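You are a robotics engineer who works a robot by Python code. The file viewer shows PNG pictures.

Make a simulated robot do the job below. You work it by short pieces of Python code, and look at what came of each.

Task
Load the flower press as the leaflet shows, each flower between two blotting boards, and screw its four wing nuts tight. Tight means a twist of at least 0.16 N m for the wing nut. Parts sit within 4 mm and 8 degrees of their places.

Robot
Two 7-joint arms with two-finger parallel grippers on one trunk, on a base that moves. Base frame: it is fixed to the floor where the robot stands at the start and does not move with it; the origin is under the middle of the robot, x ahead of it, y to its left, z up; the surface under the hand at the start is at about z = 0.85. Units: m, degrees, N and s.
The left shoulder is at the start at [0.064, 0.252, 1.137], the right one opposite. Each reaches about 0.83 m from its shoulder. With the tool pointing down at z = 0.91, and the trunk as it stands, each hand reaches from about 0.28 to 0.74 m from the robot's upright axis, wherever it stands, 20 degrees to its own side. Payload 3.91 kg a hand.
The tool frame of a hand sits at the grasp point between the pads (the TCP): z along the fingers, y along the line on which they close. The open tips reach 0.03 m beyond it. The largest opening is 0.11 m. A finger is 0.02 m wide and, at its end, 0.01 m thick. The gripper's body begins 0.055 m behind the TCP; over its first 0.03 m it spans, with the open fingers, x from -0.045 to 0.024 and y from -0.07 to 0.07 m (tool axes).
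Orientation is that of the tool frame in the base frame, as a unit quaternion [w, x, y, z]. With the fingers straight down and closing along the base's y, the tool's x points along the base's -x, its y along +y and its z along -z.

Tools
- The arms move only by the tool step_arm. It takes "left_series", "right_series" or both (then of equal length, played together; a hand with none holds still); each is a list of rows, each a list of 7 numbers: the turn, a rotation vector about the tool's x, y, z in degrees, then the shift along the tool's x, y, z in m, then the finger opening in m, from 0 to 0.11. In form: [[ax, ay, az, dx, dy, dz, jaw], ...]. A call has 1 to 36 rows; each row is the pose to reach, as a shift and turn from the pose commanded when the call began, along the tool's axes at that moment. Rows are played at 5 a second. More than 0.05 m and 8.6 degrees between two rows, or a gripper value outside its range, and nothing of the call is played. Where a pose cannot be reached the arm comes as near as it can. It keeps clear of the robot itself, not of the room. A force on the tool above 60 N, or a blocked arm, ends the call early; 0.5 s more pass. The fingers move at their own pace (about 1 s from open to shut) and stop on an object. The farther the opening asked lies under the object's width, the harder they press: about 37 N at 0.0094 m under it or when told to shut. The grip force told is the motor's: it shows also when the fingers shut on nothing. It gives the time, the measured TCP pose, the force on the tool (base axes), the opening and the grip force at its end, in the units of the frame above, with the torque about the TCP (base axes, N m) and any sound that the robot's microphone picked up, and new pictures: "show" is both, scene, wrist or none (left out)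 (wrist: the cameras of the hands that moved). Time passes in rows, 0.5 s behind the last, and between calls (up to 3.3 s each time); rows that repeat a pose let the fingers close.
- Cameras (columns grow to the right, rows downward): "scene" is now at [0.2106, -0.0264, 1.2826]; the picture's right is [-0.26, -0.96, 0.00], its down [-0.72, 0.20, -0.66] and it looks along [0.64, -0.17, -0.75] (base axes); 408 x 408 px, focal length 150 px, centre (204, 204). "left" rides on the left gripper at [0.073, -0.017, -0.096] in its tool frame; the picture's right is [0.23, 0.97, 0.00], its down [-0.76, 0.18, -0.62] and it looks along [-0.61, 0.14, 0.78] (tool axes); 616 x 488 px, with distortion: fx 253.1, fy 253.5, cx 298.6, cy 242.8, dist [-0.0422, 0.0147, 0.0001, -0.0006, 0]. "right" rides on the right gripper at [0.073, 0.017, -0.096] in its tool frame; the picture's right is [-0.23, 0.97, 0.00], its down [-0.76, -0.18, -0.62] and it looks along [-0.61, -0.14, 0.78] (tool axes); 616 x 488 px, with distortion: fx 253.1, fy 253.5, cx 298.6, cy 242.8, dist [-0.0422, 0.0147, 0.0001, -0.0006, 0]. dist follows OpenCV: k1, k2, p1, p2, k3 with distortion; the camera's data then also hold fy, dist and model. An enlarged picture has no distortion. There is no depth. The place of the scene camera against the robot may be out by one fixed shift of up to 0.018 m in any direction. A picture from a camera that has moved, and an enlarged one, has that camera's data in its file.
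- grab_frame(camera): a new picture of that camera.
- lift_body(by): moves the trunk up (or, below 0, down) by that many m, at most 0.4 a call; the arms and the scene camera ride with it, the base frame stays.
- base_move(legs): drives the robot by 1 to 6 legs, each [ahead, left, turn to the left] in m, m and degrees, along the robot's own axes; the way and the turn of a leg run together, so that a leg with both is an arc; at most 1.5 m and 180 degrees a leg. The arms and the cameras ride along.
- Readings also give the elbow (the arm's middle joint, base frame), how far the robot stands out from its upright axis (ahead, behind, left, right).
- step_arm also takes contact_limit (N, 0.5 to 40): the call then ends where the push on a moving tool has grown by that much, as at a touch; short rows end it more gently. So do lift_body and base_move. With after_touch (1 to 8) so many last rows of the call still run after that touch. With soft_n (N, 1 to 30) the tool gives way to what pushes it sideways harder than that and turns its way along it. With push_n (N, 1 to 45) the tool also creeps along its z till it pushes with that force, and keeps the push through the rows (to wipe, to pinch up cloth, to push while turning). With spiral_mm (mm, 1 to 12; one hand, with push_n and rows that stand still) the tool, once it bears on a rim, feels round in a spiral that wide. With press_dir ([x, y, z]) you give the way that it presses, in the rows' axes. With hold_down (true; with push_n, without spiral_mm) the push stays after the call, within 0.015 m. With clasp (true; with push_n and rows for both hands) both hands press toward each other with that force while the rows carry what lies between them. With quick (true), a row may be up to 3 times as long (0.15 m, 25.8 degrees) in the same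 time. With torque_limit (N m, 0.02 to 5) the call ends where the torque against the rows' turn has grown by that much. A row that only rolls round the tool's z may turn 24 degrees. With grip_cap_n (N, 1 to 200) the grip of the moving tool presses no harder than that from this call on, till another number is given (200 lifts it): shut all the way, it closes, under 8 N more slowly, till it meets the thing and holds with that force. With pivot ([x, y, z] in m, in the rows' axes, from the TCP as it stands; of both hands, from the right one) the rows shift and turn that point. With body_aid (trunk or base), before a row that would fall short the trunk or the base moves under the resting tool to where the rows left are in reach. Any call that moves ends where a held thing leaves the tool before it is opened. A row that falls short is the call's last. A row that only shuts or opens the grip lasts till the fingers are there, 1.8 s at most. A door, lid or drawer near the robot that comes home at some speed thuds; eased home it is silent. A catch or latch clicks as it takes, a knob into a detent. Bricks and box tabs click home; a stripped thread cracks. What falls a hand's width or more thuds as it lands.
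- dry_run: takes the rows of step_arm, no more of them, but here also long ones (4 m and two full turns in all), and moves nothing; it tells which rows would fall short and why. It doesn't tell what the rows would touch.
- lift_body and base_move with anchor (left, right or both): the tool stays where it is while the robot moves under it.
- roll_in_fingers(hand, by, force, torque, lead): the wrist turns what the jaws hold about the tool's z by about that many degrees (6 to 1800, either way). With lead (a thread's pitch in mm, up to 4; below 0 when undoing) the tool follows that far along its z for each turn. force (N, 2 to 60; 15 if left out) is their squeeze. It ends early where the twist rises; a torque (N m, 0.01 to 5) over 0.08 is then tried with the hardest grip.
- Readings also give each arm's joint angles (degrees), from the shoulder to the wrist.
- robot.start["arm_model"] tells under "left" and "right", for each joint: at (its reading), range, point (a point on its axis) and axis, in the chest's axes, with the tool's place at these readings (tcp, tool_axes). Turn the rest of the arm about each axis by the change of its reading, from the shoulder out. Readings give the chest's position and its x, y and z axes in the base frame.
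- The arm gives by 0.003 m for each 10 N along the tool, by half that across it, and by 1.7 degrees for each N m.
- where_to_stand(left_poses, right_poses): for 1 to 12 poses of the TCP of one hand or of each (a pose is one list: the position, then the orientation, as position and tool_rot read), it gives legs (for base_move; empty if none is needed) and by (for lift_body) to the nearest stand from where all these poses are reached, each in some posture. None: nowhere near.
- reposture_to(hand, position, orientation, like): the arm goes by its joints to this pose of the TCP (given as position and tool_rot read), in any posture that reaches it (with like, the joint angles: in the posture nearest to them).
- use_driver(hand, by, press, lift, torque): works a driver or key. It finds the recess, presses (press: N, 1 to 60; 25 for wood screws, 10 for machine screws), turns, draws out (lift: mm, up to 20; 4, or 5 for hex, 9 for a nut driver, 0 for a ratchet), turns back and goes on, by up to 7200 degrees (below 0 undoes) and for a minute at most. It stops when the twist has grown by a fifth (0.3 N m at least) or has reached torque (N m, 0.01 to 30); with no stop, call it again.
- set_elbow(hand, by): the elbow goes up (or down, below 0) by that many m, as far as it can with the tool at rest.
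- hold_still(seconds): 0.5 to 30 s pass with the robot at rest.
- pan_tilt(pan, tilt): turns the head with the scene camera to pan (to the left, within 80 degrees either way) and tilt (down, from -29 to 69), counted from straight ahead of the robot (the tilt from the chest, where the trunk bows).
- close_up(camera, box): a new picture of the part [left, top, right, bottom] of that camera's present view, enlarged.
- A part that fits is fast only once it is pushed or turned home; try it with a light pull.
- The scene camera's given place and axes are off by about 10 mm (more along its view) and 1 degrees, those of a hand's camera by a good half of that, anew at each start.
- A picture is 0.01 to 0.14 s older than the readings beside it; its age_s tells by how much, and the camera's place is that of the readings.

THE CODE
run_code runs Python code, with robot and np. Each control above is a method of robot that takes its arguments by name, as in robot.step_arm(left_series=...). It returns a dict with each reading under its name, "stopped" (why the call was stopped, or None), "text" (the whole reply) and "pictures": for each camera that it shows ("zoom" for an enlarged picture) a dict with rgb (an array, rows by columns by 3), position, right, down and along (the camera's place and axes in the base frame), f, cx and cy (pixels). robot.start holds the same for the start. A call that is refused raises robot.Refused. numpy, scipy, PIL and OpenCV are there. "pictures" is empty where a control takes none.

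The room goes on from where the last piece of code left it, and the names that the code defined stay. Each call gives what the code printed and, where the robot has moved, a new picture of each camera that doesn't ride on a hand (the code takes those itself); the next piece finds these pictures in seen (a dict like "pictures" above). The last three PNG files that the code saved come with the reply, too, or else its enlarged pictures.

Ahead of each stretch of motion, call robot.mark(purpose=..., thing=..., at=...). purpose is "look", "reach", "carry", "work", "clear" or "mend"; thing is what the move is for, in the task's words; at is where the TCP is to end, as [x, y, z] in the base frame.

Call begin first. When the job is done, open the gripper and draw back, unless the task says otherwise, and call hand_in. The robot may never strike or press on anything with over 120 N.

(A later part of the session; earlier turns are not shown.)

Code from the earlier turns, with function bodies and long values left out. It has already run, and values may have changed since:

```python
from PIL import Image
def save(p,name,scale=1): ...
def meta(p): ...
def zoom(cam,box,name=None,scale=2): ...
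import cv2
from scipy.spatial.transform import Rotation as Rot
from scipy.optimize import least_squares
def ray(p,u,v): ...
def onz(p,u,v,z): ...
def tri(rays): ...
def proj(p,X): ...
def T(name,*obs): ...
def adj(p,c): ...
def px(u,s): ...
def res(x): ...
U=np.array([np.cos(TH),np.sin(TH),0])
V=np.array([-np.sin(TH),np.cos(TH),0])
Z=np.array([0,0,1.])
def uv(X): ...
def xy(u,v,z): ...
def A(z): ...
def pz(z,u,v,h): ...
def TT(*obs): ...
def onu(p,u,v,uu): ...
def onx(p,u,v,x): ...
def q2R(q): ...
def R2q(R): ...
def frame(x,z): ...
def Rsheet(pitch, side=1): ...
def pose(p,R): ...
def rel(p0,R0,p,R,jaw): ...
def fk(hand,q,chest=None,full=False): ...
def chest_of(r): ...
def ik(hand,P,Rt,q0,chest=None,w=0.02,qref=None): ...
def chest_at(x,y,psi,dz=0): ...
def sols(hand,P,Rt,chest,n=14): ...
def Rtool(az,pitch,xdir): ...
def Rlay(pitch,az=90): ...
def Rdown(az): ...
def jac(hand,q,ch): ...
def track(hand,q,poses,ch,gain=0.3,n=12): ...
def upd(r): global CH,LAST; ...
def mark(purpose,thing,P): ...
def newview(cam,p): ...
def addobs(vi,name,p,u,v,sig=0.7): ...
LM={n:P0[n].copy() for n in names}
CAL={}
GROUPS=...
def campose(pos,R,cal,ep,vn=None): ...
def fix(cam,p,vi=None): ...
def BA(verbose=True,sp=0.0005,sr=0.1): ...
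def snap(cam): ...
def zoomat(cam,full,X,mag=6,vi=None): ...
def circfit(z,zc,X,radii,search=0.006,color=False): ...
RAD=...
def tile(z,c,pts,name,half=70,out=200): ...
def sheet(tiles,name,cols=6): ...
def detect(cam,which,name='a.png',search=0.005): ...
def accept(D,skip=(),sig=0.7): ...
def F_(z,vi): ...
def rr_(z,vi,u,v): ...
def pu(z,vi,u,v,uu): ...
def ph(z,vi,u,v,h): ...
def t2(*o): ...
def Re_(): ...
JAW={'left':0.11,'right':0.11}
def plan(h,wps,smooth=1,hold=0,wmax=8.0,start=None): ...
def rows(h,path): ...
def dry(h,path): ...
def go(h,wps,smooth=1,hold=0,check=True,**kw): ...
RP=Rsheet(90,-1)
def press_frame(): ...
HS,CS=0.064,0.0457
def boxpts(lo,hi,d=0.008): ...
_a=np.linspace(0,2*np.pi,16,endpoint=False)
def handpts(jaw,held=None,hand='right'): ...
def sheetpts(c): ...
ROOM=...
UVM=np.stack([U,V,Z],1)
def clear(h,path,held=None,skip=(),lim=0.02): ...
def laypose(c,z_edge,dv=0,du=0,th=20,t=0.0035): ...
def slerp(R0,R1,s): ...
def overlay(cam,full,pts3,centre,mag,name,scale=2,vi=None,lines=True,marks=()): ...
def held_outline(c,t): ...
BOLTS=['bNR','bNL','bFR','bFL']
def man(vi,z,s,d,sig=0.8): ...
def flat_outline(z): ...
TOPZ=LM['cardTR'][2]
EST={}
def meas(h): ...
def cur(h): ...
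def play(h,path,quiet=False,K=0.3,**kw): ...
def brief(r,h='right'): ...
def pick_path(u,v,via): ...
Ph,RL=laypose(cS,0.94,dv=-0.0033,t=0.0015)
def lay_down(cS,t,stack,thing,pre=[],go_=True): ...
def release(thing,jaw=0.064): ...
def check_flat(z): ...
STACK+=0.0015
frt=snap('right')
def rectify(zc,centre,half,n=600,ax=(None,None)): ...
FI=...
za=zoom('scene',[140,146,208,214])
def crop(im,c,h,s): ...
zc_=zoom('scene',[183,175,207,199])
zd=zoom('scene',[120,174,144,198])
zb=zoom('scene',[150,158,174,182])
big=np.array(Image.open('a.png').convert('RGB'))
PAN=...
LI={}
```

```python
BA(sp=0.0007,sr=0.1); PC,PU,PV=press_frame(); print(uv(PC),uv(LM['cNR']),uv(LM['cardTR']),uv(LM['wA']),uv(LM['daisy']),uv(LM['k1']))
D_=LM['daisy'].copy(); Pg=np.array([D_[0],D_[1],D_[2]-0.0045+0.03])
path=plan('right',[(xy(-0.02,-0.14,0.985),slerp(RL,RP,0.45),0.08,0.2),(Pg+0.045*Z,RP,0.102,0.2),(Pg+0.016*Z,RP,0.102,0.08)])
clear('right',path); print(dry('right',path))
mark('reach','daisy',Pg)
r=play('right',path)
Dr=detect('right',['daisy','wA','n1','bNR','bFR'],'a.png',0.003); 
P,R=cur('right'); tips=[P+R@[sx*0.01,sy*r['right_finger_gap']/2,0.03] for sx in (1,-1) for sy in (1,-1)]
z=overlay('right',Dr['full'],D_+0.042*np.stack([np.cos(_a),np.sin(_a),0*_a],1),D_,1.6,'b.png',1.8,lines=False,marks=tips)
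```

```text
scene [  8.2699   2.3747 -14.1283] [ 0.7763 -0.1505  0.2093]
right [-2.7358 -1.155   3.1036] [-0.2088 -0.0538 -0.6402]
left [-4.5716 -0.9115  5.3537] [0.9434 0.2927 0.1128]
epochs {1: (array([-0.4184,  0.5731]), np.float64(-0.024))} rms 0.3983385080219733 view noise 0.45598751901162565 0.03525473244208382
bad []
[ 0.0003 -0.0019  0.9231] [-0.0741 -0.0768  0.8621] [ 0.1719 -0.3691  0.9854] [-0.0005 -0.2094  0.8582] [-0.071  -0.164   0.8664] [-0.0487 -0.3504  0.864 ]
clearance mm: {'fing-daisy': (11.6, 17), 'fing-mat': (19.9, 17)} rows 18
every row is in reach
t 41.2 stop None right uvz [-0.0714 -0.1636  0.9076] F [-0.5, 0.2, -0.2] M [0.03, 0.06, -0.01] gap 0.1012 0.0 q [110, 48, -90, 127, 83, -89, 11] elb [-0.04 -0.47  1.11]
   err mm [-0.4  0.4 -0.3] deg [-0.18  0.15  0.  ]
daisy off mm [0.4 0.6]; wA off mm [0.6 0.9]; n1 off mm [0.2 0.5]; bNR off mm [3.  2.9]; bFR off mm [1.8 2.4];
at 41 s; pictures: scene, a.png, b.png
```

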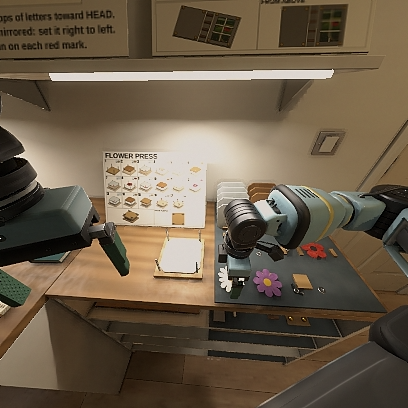

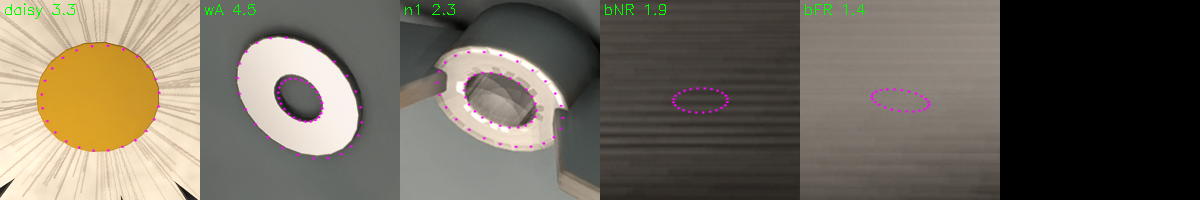

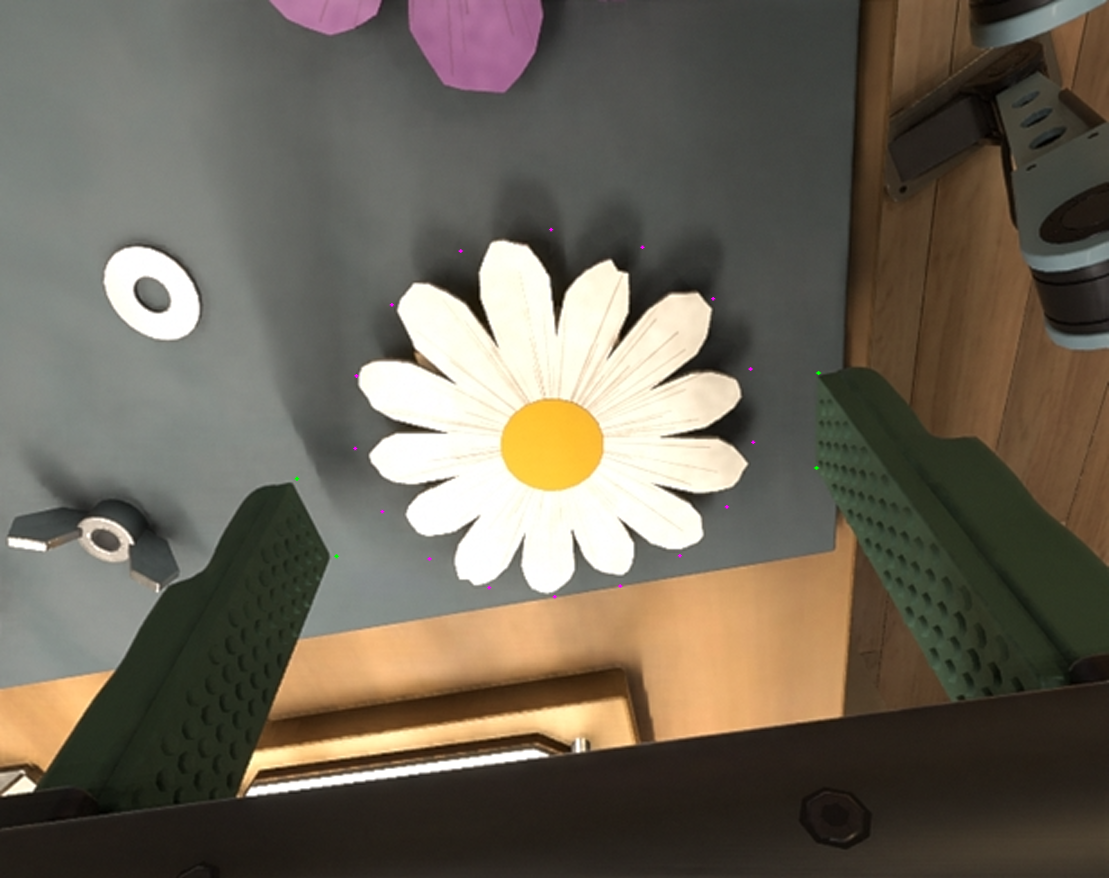

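```python
accept(Dr,skip=('bNR','bFR','daisy','n1'),sig=2.0)
path=plan('right',[(Pg,RP,0.098,0.04)]); path+=[(Pg,RP,0.0)]
r=play('right',path,grip_cap_n=4)
full=snap('right'); P,R=cur('right'); tips=[P+R@[sx*0.009,sy*r['right_finger_gap']/2,0.03] for sx in (1,-1) for sy in (1,-1)]
z=overlay('right',full,D_+0.042*np.stack([np.cos(_a),np.sin(_a),0*_a],1),D_,1.8,'b.png',1.8,lines=False,marks=tips+[D_])
```

```text
t 44.5 stop None right uvz [-0.0698 -0.1648  0.8908] F [-0.1, -0.1, 0.2] M [0.0, 0.01, 0.02] gap 0.0775 4.3 q [108, 48, -91, 127, 81, -88, 11] elb [-0.04 -0.47  1.1 ]
   err mm [ 1.1 -0.8 -1.1] deg [-0.18  0.15  0.  ]
at 45 s; pictures: scene, b.png
```

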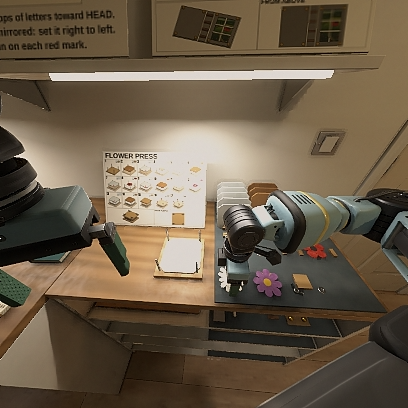

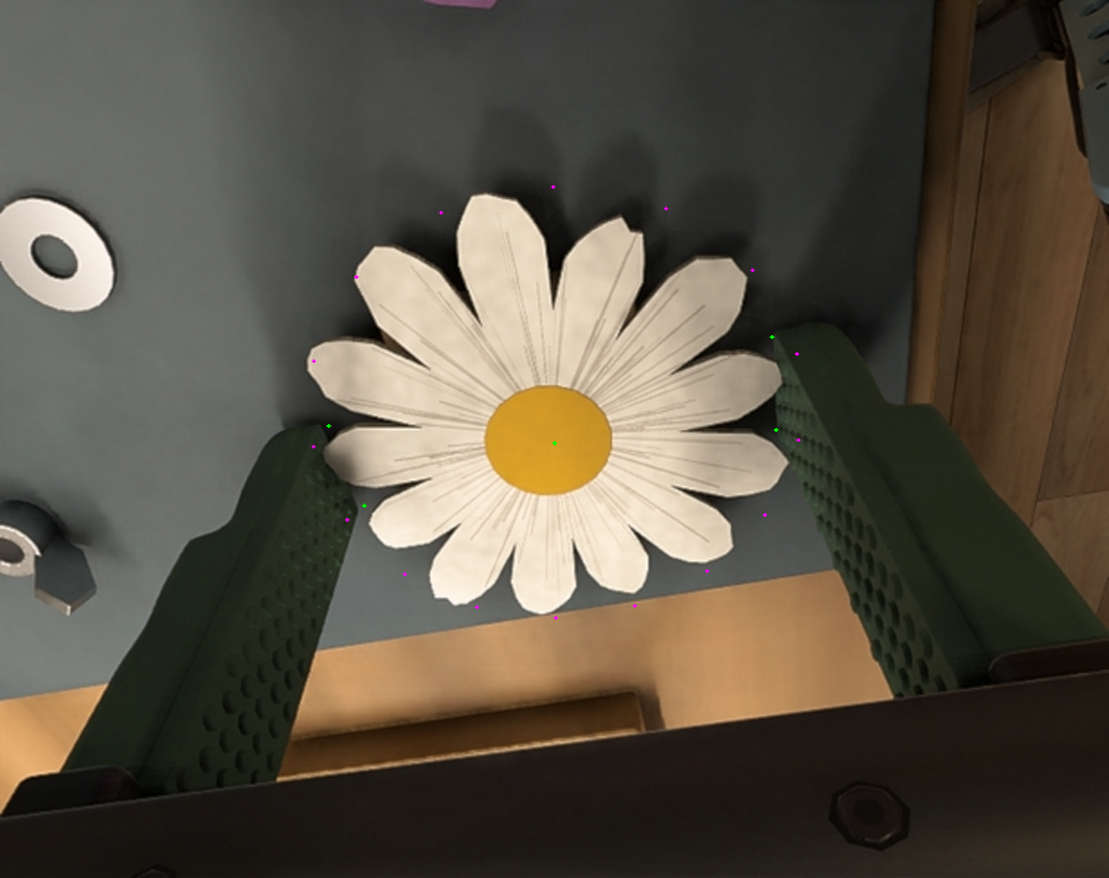

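```python
def held_centre(name,zc_world,rad):
    full=snap('right'); Pm,Rm=cur('right'); X=np.array([Pm[0],Pm[1],zc_world])
    z=zoomat('right',full,X,4); zc=fix('right',z); c,pts,q=circfit(z,zc,X,[rad],0.006)
    Xw=onz(zc,c[0],c[1],zc_world)
    # use the fixed mount rather than this picture's noisy pose
    Rc=np.stack([zc['right'],zc['down'],zc['along']],1); Xc=Rc.T@(Xw-zc['position'])
    return MOUNT_R@Xc+MOUNT_P,q
MS=[]
def mount_sample(p):
    P,R=meas('right'); Re,t=Re_(); Rc=Rot.from_matrix(np.stack([p['right'],p['down'],p['along']],1)).as_matrix()
    MS.append((R.T@(Re@p['position']+t-P),R.T@Re@Rc)); print('mount sample',MS[-1][0],MS[-1][1][:,0],MS[-1][1][:,2])
mount_sample(full)
_R=Rot.from_matrix(np.stack([[-0.2273,0.9738,-0.0],[-0.7605,-0.179,-0.6241],[-0.6082,-0.14,0.7813]],1)).as_matrix()
def set_mount():
    global MOUNT_P,MOUNT_R
    MOUNT_P=np.array([0.073,0.017,-0.096])+_R@CAL['right'][:3]; MOUNT_R=_R@Rot.from_rotvec(CAL['right'][3:]).as_matrix()
set_mount(); print(_R)
cF,q=held_centre('daisy',D_[2],0.011); print('flower centre in tool',cF,q)
del ROOM['daisy']; ROOM['blockD']=([-0.092,-0.185,0.85],[-0.05,-0.143,0.8645])
P,R=cur('right')
def flower_target(cF,R,ztip): 
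    o=R@cF; return np.array([PC[0]-o[0],PC[1]-o[1],ztip+0.03])
Pt=flower_target(cF,RP,STACK+0.004)
path=plan('right',[(P+0.025*Z,R,0,0.08),(P+0.07*Z+0.02*V,R,0,0.15),(Pt+0.075*Z-0.02*V,RP,0,0.2),(Pt+0.04*Z,RP,0,0.15),(Pt,RP,0,0.08)])
_j=JAW['right']; clear('right',[(a,b,0.078) for a,b,c in path],np.stack([0.042*np.cos(_a),0.042*np.sin(_a),0*_a+0.027],1),skip=('mat','table','blockD'))
```

```text
mount sample [ 0.0717  0.018  -0.0968] [-0.228   0.9737  0.0002] [-0.6082 -0.1426  0.7809]
[[-0.2273 -0.7607 -0.608 ]
 [ 0.9738 -0.1783 -0.1409]
 [-0.0012 -0.6241  0.7813]]
flower centre in tool [ 0.0006 -0.0007  0.0253] 6.771083595282247
clearance mm: {'fing-base': (8.0, 12), 'held-base': (11.0, 12), 'held-bNR': (15.7, 5), 'held-purple': (17.0, 0), 'fing-bNR': (18.4, 7)} rows 13
at 45 s; pictures: 300_zoom.png
```

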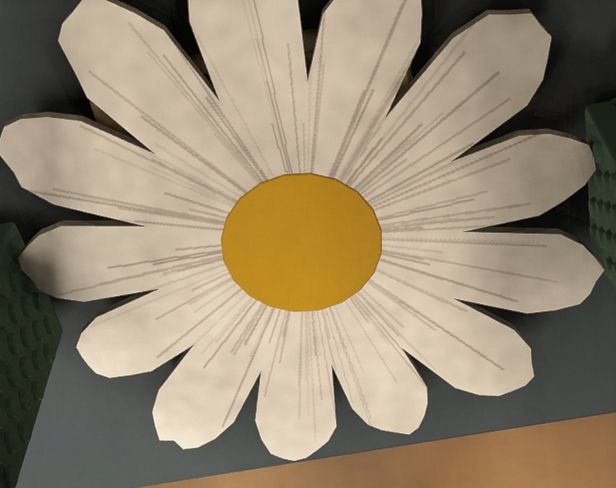

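```python
_r=np.array([-0.228,0.9737,0]); _al=np.array([-0.9737*0.6243,-0.228*0.6243,0.7812]); _R=Rot.from_matrix(np.stack([_r,np.cross(_al,_r),_al],1)).as_matrix(); set_mount()
mark('carry','daisy',Pt-0.004*Z)
r=play('right',path)
full=snap('right'); mount_sample(full)
P,R=cur('right'); print('flower at',uv(P+R@cF),'press',uv(PC))
z=overlay('right',full,flat_outline(STACK),P+R@cF,1.3,'a.png',1.8,marks=[P+R@cF,np.array([PC[0],PC[1],STACK])]+[LM[n] for n in BOLTS])
fs=snap('scene'); z=overlay('scene',fs,flat_outline(STACK),P+R@cF,6,'b.png',2.2,marks=[P+R@cF]+[LM[n] for n in BOLTS])
```

```text
t 47.5 stop None right uvz [ 0.0002 -0.0017  0.9022] F [0.1, -0.4, -0.5] M [0.0, -0.01, -0.01] gap 0.0775 5.0 q [112, 20, -90, 90, 85, -88, 2] elb [-0.02 -0.31  1.1 ]
   err mm [ 0.7 -0.4  1.2] deg [ 0.27 -0.22  0.  ]
mount sample [ 0.0709  0.0178 -0.0953] [-0.2283  0.9736 -0.0015] [-0.6064 -0.141   0.7826]
flower at [ 0.0005 -0.002   0.8761] press [ 0.0003 -0.0019  0.9231]
at 48 s; pictures: scene, a.png, b.png
```

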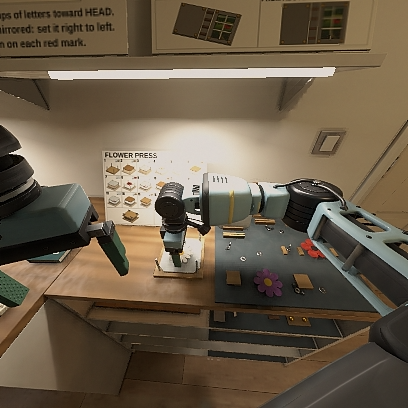

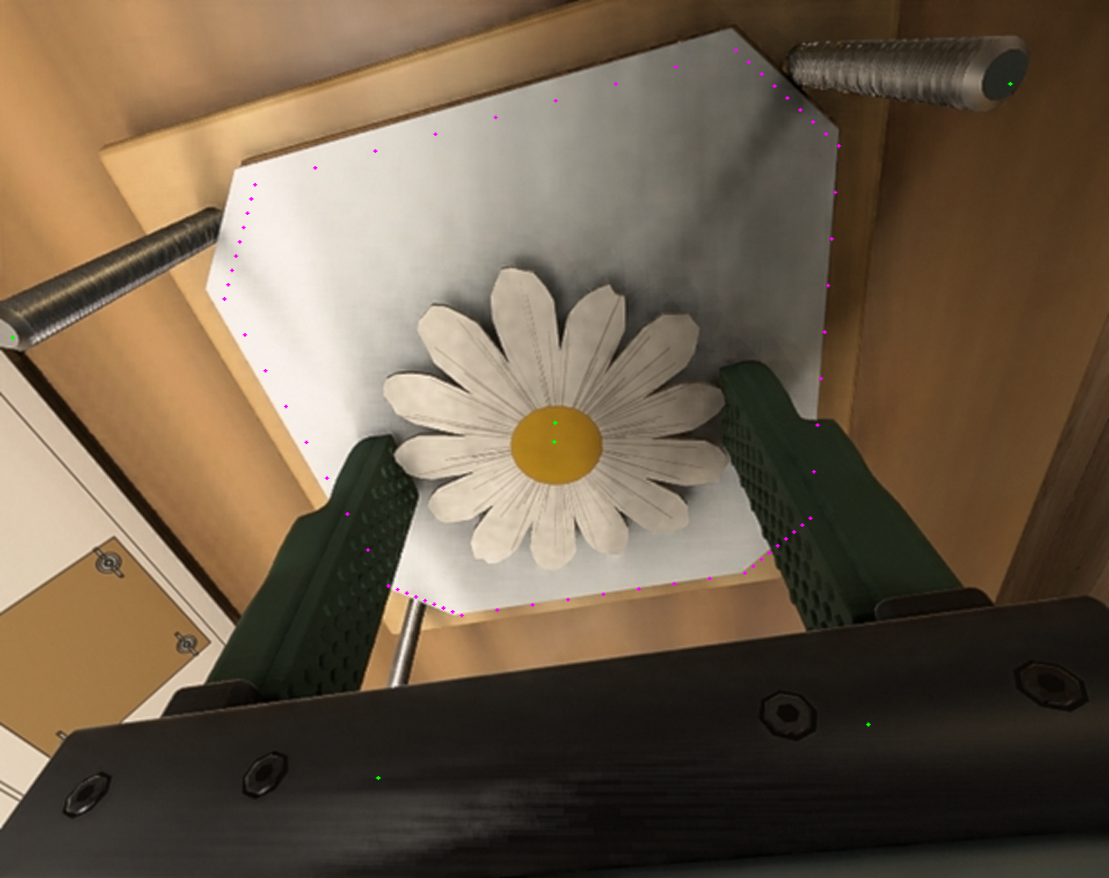

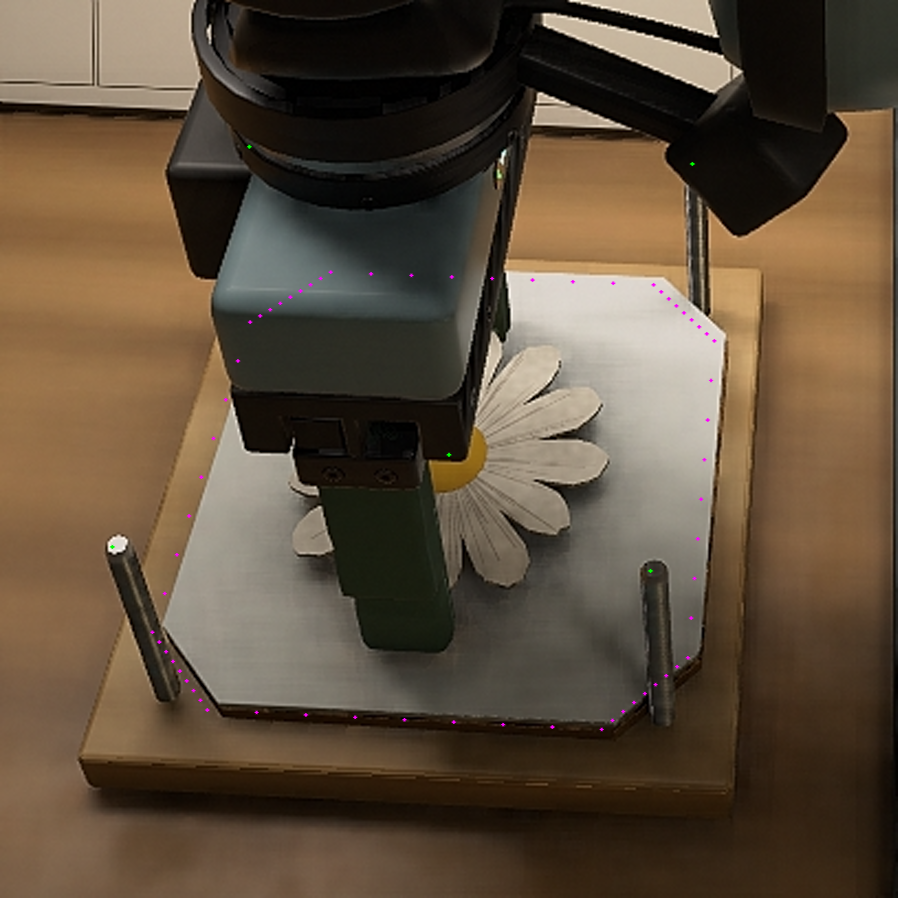

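```python
Pq=P+0.0*Z
path=[(Pq-0.0008*(i+1)*Z,RP,0.0) for i in range(10)]
r=play('right',path,contact_limit=2.5); print(r['text'][-400:])
```

```text
t 48.9 stop stopped in row 4 (right hand): the force on the tool changed by as much as was asked; the commanded pose now lies on the row's line, as far along as the tool got right uvz [-0.0004 -0.0011  0.8999] F [-0.3, 0.4, -0.2] M [0.0, 0.05, 0.0] gap 0.0775 4.6 q [111, 20, -90, 90, 84, -88, 2] elb [-0.02 -0.31  1.1 ]
    ["stopped in row 4 (right hand): the force on the tool changed by as much as was asked; the commanded pose now lies on the row's line, as far along as the tool got"]
   err mm [-0.2  0.3  6.5] deg [ 0.27 -0.22  0.  ]
, y, heading: [-0.0054, 0.031, 10.3]
stands out: [0.577, 0.292, 0.441, 0.397]
chest position: [0.0434, 0.0391, 1.1438]
chest axes: [[0.8771, 0.1579, -0.4536], [-0.1772, 0.9842, 0.0], [0.4464, 0.0804, 0.8912]]
head pan, tilt: [-18.0, 38.1]
stopped in row 4 (right hand): the force on the tool changed by as much as was asked; the commanded pose now lies on the row's line, as far along as the tool got
at 49 s; pictures: scene
```

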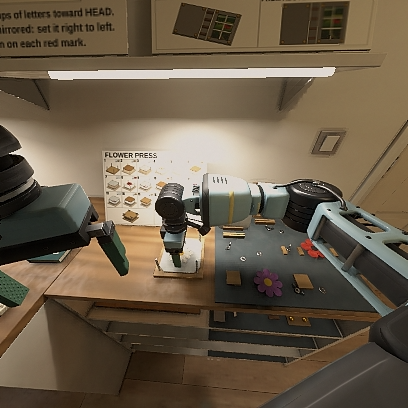

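```python
TC,TB,TF=0.004,0.002,0.0025
STACK=0.8621+TC+TB; TIPOFF=0.8995-STACK
P,R=cur('right')
mark('clear','daisy',P+0.08*Z)
path=[(P+0.0005*Z,RP,0.088),(P+0.001*Z,RP,0.092)]
JAW['right']=0.092
Pg=xy(0.1301,-0.187,TOPZ+0.014)
p2=plan('right',[(P+0.05*Z,RP,0.092,0.12),(xy(0.01,-0.04,1.0),RP,0.06,0.2),(xy(0.07,-0.15,1.05),RP,0.024,0.2),(Pg+0.036*Z,RP,0.022,0.15),(Pg,RP,0.02,0.07)],start=(P+0.001*Z,RP))
JAW['right']=0.0775; clear('right',path+p2)
r=play('right',path+p2[:4],grip_cap_n=20) if False else None
print(dry('right',path+p2))
```

```text
clearance mm: {'fing-base': (7.0, 0), 'fing-bl2': (7.6, 14), 'fing-bl3': (15.4, 15), 'fing-table': (16.0, 0)} rows 16
every row is in reach
at 49 s; pictures: scene
```

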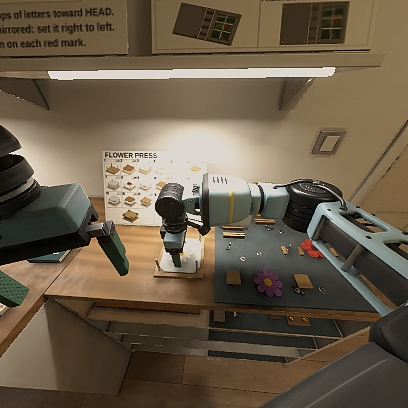

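```python
mark('clear','daisy',P+0.05*Z)
mark('reach','blotting board',Pg)
r=play('right',path+p2)
def check_flower(name,ztop,rad=0.011):
    fs=snap('scene'); X=np.array([PC[0],PC[1],ztop]); z=zoomat('scene',fs,X+0.02*Z,6); zc=fix('scene',z)
    d=[]
    for n in BOLTS:
        c,pts,q=circfit(z,zc,LM[n],[0.0019],0.002); d.append(onz(zc,c[0],c[1],LM[n][2])-LM[n])
    d=np.median(d,0); c,pts,q=circfit(z,zc,X+d,[rad],0.006); e=onz(zc,c[0],c[1],ztop)-d-X
    print(name,'off centre mm (u,v)',np.round(e@UVM*1000,1)[:2],'view shift',np.round(d@UVM*1000,1),q)
    Image.fromarray(np.hstack([cv2.resize(np.asarray(z['rgb']).astype(np.uint8),(700,700),interpolation=cv2.INTER_CUBIC),cv2.resize(np.hstack([rectify(zc,X+d,0.075,700)]),(700,700))])).save('b.png')
check_flower('daisy',STACK+TF)
save(snap('right'),'c.png',1.5)
```

```text
t 52.5 stop None right uvz [ 0.1302 -0.1868  0.9987] F [0.2, 0.4, -0.5] M [-0.05, 0.01, -0.01] gap 0.0524 0.1 q [118, 43, -83, 85, 91, -98, -27] elb [-0.03 -0.44  1.14]
   err mm [ 0.1  0.2 -0.9] deg [-0.19  0.31  0.16]
daisy off centre mm (u,v) [-0.4  1.7] view shift [ 0.5 -0.9  0. ] 4.151623745826785
at 54 s; pictures: scene, b.png, c.png
```

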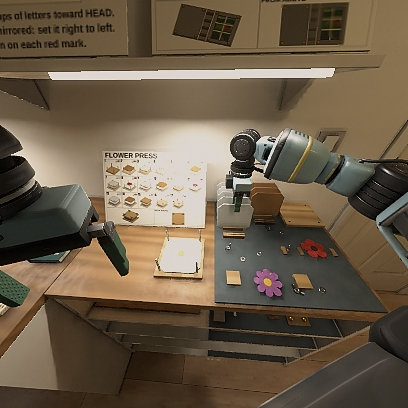

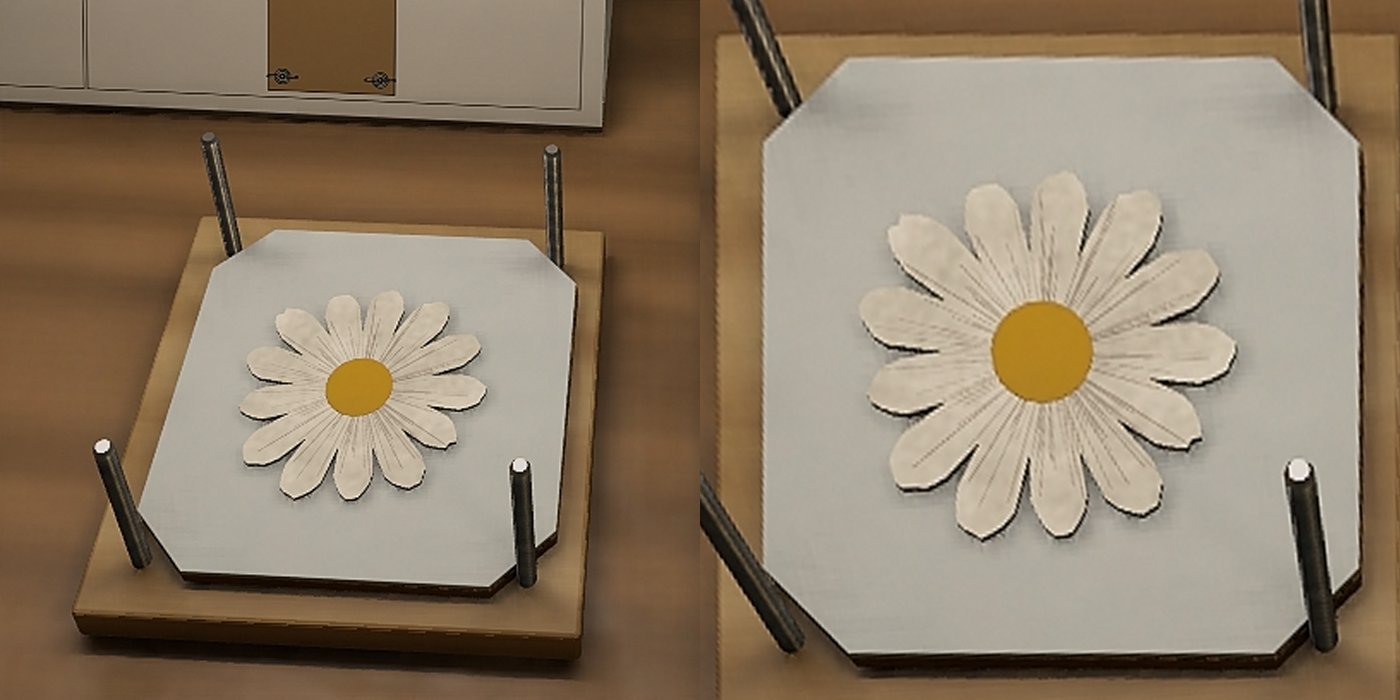

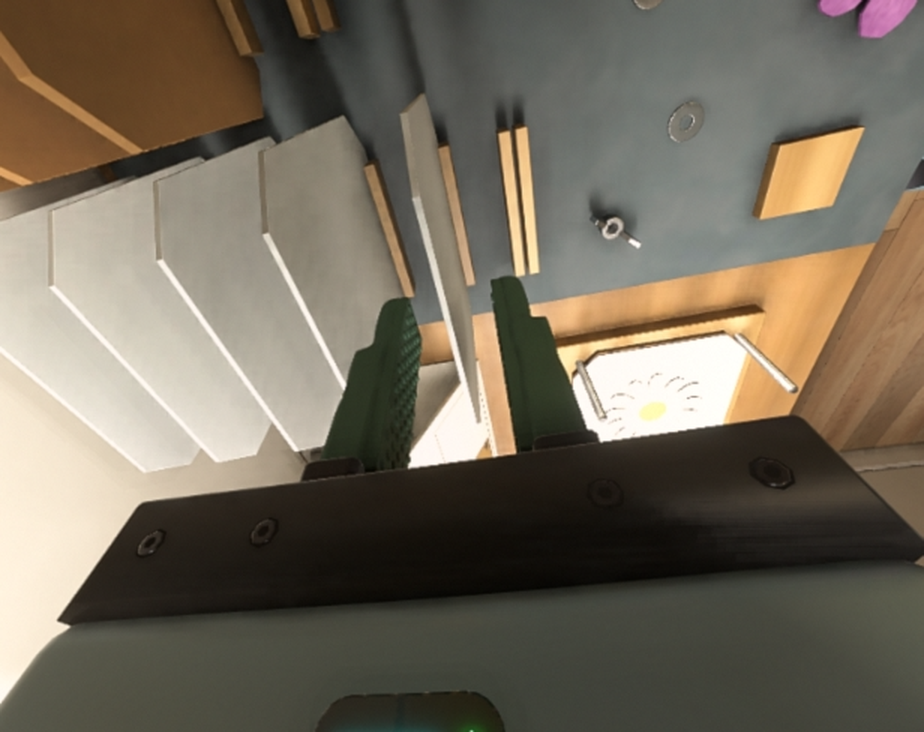

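```python
LM['f1']=np.array([PC[0],PC[1],STACK+TF]); RAD['f1']=[0.011]
Ds=detect('scene',BOLTS+['f1','wA'],'a.png',0.003); Dr=detect('right',['bNR','bFR','f1','wA','n1'],'b.png',0.003)
fs=snap('scene'); fl=snap('left'); frt=snap('right'); X=LM['f1']
zs_=zoomat('scene',fs,X+0.02*Z,6); zr_=zoomat('right',frt,X-0.03*V,3.4); zl_=zoomat('left',fl,X+0.01*Z,4)
W=lambda z,s: cv2.resize(np.asarray(z['rgb']).astype(np.uint8),None,fx=s,fy=s,interpolation=cv2.INTER_CUBIC)
Image.fromarray(np.vstack([W(zr_,1.8),W(zl_,1.8)])).save('c.png')
```

```text
bNR off mm [ 0.9 -0.4]; bNL off mm [ 1.1 -0.6]; bFR off mm [ 0.8 -0.3]; bFL off mm [ 1.2 -0.1]; f1 off mm [-0.8 -0.1]; wA off mm [ 0.5 -0.5]; 
bNR off mm [1.7 0.1]; bFR off mm [1.1 0.1]; f1 off mm [1.9 1.2]; wA off mm [ 1.4 -0.5]; n1 off mm [ 1.2 -0.1];
at 54 s; pictures: a.png, b.png, c.png
```

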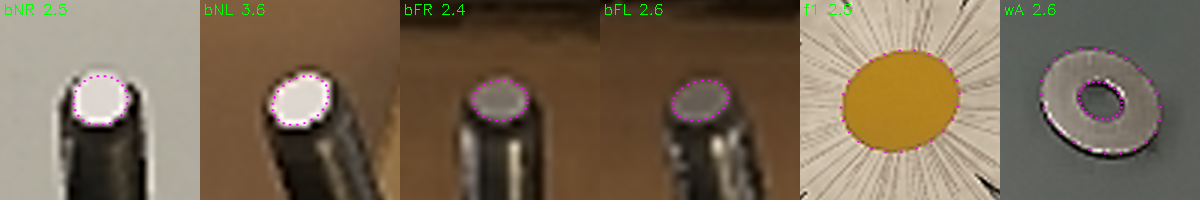

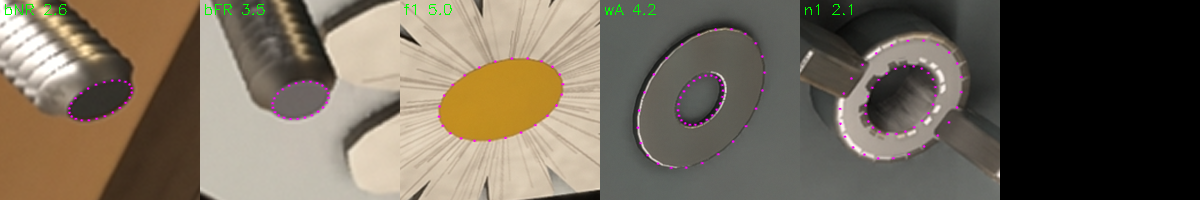

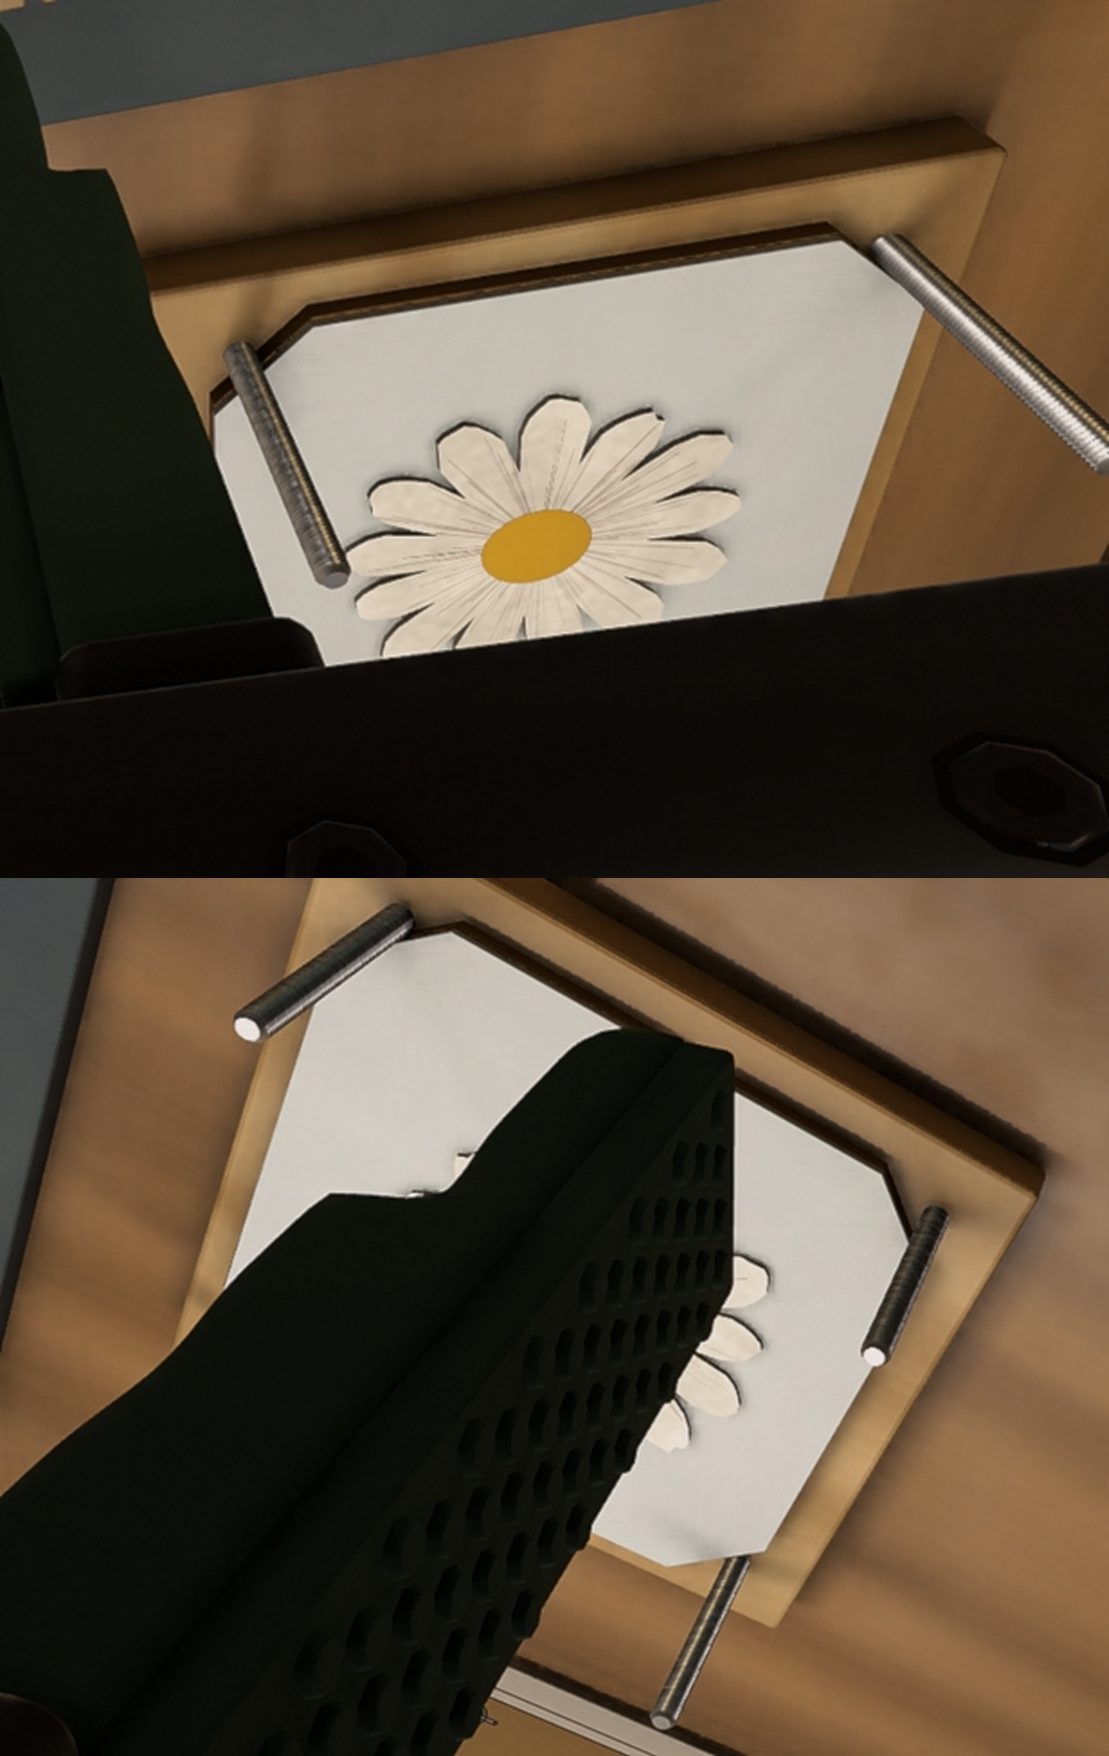

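```python
vs=accept(Ds,skip=('wA',)); vr=accept(Dr,skip=('n1',),sig=1.3); vl=newview('left',fl)
man(vr,zr_,1.8,dict(s1=(841,240),s2=(315,325),s3=(214,414),cNR=(1005,150)),0.8)
man(vl,zl_,1.8,dict(s1x=(453,931-878),s5=(884,1174-878),s7=(765,1551-878),s8=(667,1566-878),bNR=(247,1027-878),bNL=(875,1356-878),bFL=(662,1721-878),cNL=(1036,1197-878),cFL=(775,1626-878)),0.8)
man(vs,zs_,700/408,dict(s1=(556,531),s1x=(491,587),s5=(184,572),s7=(213,268),s8=(276,231),s3=(529,240),s2=(577,287),cNR=(583,636),cNL=(73,612),cFR=(604,233),cFL=(202,216)),0.7)
for n,(a,b) in dict(s1=(-CS,-HS),s1x=(-HS,-CS),s5=(-HS,CS),s7=(CS,HS),s8=(HS,CS),s3=(HS,-CS),s2=(CS,-HS)).items(): LM[n]=np.array([PC[0],PC[1],STACK])+a*PU+b*PV
GROUPS.append(['s1','s1x','s2','s3','s5','s7','s8'])
print(zs_['cx'],zs_['cy'])
BA(sp=0.0007,sr=0.1); PC,PU,PV=press_frame()
for n in ['f1','s1','s1x','s2','s3','s5','s7','s8','cNR','cNL','cFR','cFL']+BOLTS: d=LM[n]-PC; print(n,np.round([d@PU*1000,d@PV*1000,LM[n][2]*1000],1))
print(uv(PC))
```

```text
348.0 -72.0
scene [  8.3141   2.4659 -14.7563] [ 0.7848 -0.1758  0.249 ]
right [-2.6265 -1.3336  2.845 ] [-0.2246 -0.0707 -0.6247]
left [-4.5217 -0.5701  5.1996] [0.9984 0.2976 0.1065]
epochs {1: (array([-0.3885,  0.6034]), np.float64(-0.02))} rms 0.43087785596801564 view noise 0.44501509381106275 0.038251037666771306
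bad []
f1 [ -0.6   1.9 870.8]
s1 [-46.2 -66.  868.4]
s1x [-64.1 -47.9 868.3]
s2 [ 45.2 -66.4 868.3]
s3 [ 64.3 -48.  868.3]
s5 [-64.   44.  868.3]
s7 [ 46.8  62.6 868.3]
s8 [ 64.8  44.  868.3]
cNR [-74.5 -75.  862.3]
cNL [-74.6  74.5 862.2]
cFR [ 74.4 -74.6 862.2]
cFL [ 74.5  74.9 862.4]
bNR [-58.4 -58.4 923.4]
bNL [-58.4  58.3 923.3]
bFR [ 58.2 -58.3 923.3]
bFL [ 58.5  58.5 923.3]
[ 0.0001 -0.0018  0.9233]
at 54 s; pictures: none, as the robot has not moved
```

```python
mount_sample(frt)
def set_mount():
    global MOUNT_P,MOUNT_R
    MOUNT_P=np.mean([m[0] for m in MS]+[np.array([0.0719,0.0187,-0.0962])],0)+_R@CAL['right'][:3]; MOUNT_R=_R@Rot.from_rotvec(CAL['right'][3:]).as_matrix()
set_mount(); print(MOUNT_P)
P,R=cur('right'); F1=LM['f1']; Pf=np.array([F1[0],F1[1],0.8995+0.0008])
path=plan('right',[(P+0.04*Z,RP,0.024,0.12),(xy(0.06,-0.14,1.045),RP,0.06,0.2),(xy(0.005,-0.02,0.99),RP,0.094,0.2),(Pf+0.045*Z,RP,0.094,0.15),(Pf,RP,0.092,0.07)])
clear('right',path)
mark('mend','daisy',Pf)
r=play('right',path,grip_cap_n=20)
full=snap('right'); mount_sample(full)
P,R=cur('right'); tips=[P+R@[sx*0.009,sy*r['right_finger_gap']/2,0.031] for sx in (1,-1) for sy in (1,-1)]
z=overlay('right',full,None,F1,1.8,'a.png',1.8,marks=tips+[F1])
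```

```text
mount sample [ 0.0725  0.0169 -0.0967] [-0.2251  0.9743 -0.0007] [-0.6086 -0.1401  0.781 ]
[ 0.0716  0.0151 -0.0932]
clearance mm: {'fing-base': (7.3, 14), 'fing-bl2': (7.6, 0), 'fing-table': (16.3, 14), 'fing-bl3': (16.8, 0)} rows 15
t 57.7 stop None right uvz [-0.0018  0.0004  0.9014] F [0.1, 0.4, -0.2] M [0.0, 0.0, 0.0] gap 0.0916 0.0 q [111, 19, -90, 90, 84, -89, 2] elb [-0.02 -0.31  1.1 ]
   err mm [-1.2  0.2  1.1] deg [-0.25  0.06  0.17]
mount sample [ 0.0723  0.0172 -0.0954] [-0.2288  0.9735 -0.0018] [-0.608  -0.1414  0.7813]
at 58 s; pictures: scene, a.png
```

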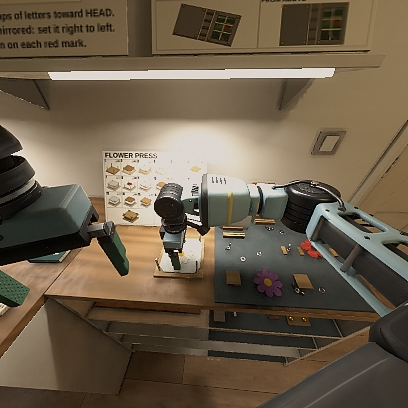

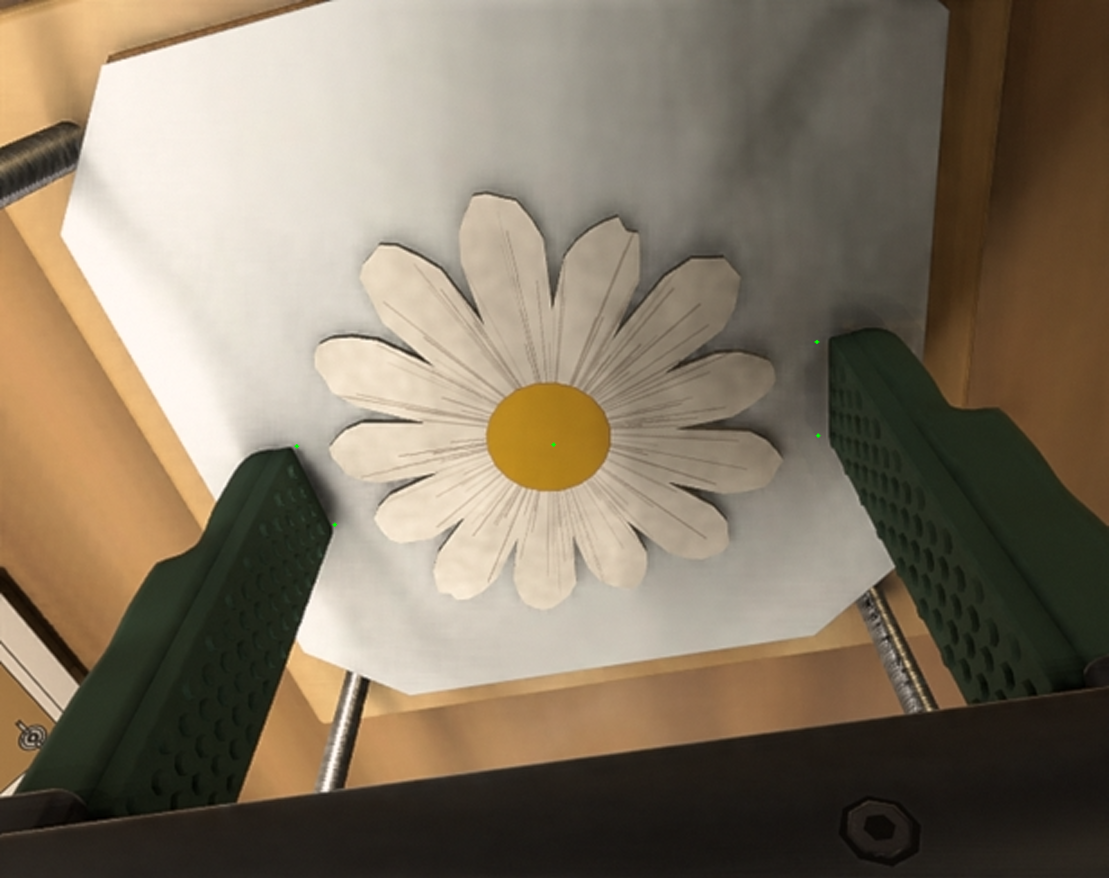

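```python
def pnp(obs,R0=None,P0_=None,sp=0.002,sr=0.15):
    """obs: (picture, u, v, X). Returns the tool pose that explains the right camera's picture."""
    Pe,Re_0=cur('right')
    def f(x):
        Rt=Rot.from_rotvec(x[3:]).as_matrix()@Re_0; Pt=Pe+x[:3]; pos=Pt+Rt@MOUNT_P; Rc=Rt@MOUNT_R; out=[]
        for z,u,v,X in obs:
            Y=Rc.T@(X-pos); d=np.array([(u-z['cx'])/z['f'],(v-z['cy'])/z['f']])
            out+=list((Y[:2]/Y[2]-d)*Y[2]/0.00025)
        return np.r_[out,x[:3]/sp,x[3:]/np.radians(sr)]
    s=least_squares(f,np.zeros(6),x_scale=0.001,loss='soft_l1'); x=s.x
    print('pnp shift mm',np.round(x[:3]@UVM*1000,2),'deg',np.round(np.degrees(x[3:])@UVM,2),'res mm',np.round(np.abs(s.fun[:-6]).max()*0.25,2))
    return Pe+x[:3],Rot.from_rotvec(x[3:]).as_matrix()@Re_0
ob=[(z,px(u,1.8),px(v,1.8),LM[n]) for n,(u,v) in dict(s2=(103,66),s3=(62,237),s1x=(948,9),s8=(301,641),s7=(412,694),s5=(893,568),f1=(548.5,436.5)).items()]
Pt,Rt=pnp(ob); print(uv(Pt),uv(F1), 'flower in tool',Rt.T@(F1-Pt))
```

```text
pnp shift mm [-1.04  0.85 -1.04] deg [ 0.07 -0.09  0.  ] res mm 2.86
[-0.0019  0.0011  0.8996] [-0.0005  0.0002  0.8708] flower in tool [ 0.0009 -0.0014  0.0288]
at 58 s; pictures: none, as the robot has not moved
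```

```python
Pt,Rt=pnp([o for i,o in enumerate(ob) if i!=5]); EST['right']=(Pt,Rt)
Pc=Pt+((F1-Pt)@PU)*PU; Pc[2]=0.9001
r=play('right',[(Pc,RP,0.0)],grip_cap_n=4,K=0)
Pd=Pc-0.0027*PV+0.0006*PU
mark('mend','daisy',Pd)
r=play('right',[(Pc+(Pd-Pc)*s,RP,0.0) for s in (0.4,0.8,1)],K=0)
full=snap('right'); mount_sample(full)
z=overlay('right',full,None,F1,1.5,'a.png',1.8,marks=[F1])
```

```text
pnp shift mm [-0.82  0.92 -1.01] deg [ 0.1  -0.03 -0.09] res mm 2.11
t 58.9 stop None right uvz [0.0002 0.0002 0.9018] F [1.0, -0.1, -0.4] M [0.01, 0.02, 0.01] gap 0.0776 6.9 q [111, 19, -90, 90, 84, -89, 2] elb [-0.02 -0.31  1.1 ]
   err mm [ 0.8 -0.9  1.7] deg [-0.25  0.06  0.17]
t 59.7 stop None right uvz [ 0.0002 -0.0033  0.901 ] F [-0.2, -0.2, 0.1] M [0.02, -0.02, 0.0] gap 0.0769 6.6 q [111, 20, -90, 90, 84, -89, 1] elb [-0.02 -0.31  1.1 ]
   err mm [ 0.1 -1.8  0.9] deg [-0.25  0.06  0.17]
mount sample [ 0.0711  0.0159 -0.0953] [-0.2296  0.9733  0.0011] [-0.6067 -0.144   0.7818]
at 60 s; pictures: scene, a.png
```

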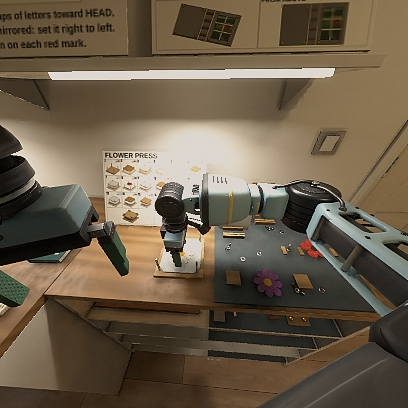

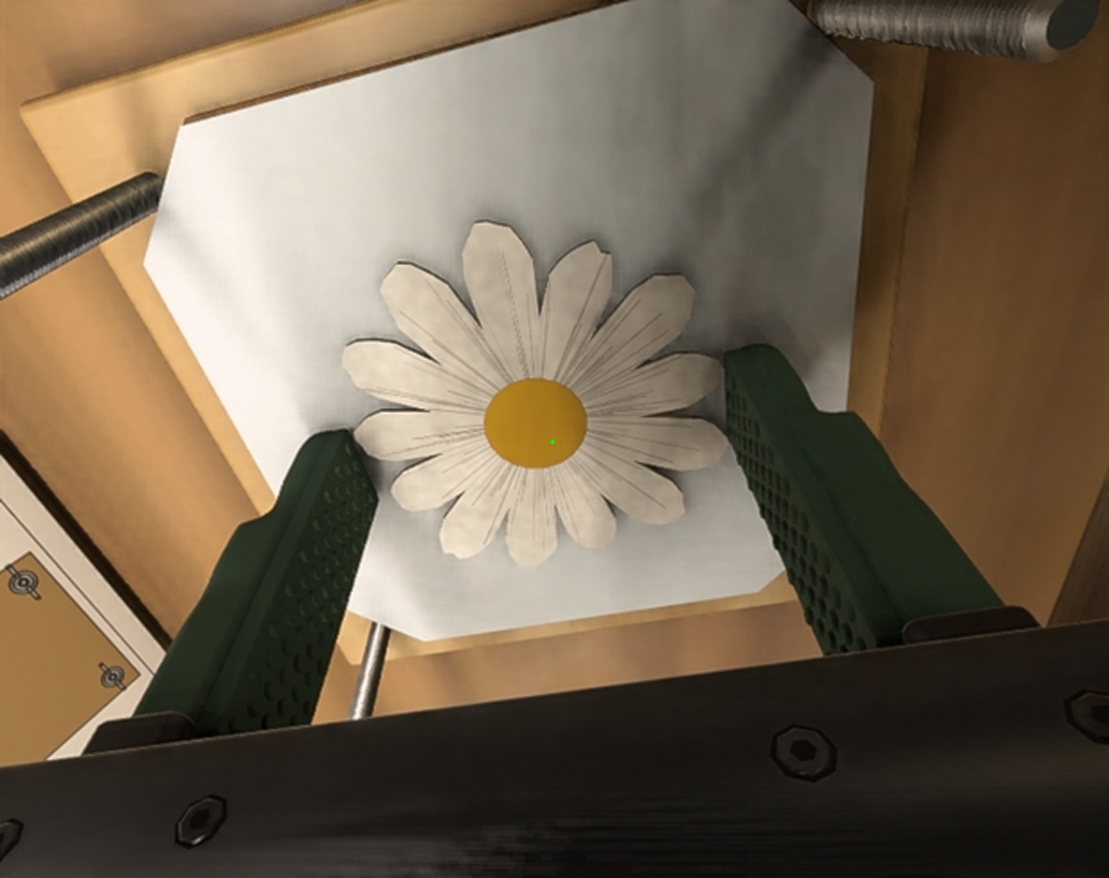

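```python
LM['s6']=np.array([PC[0],PC[1],LM['s1'][2]])-0.0455*PU+0.0626*PV
ob=[(z,px(u,1.8),px(v,1.8),LM[n]) for n,(u,v) in dict(s2=(183,125),s3=(144,263),s1x=(873,83),s7=(427,640),s6=(760,592),cFR=(21,107)).items()]
Pt,Rt=pnp(ob)
def tcam(z,Pt,Rt):
    q=dict(z); Rc=Rt@MOUNT_R; q.update(position=Pt+Rt@MOUNT_P,right=Rc[:,0],down=Rc[:,1],along=Rc[:,2]); return q
Xf=onz(tcam(z,Pt,Rt),px(535.5,1.8),px(422.5,1.8),0.8708); print((Xf-PC)@PU*1000,(Xf-PC)@PV*1000)
```

```text
pnp shift mm [0.97 0.94 0.04] deg [-0.03 -0.1   0.03] res mm 0.8
0.6855181763270631 -0.9217362731703815
at 60 s; pictures: none, as the robot has not moved
```

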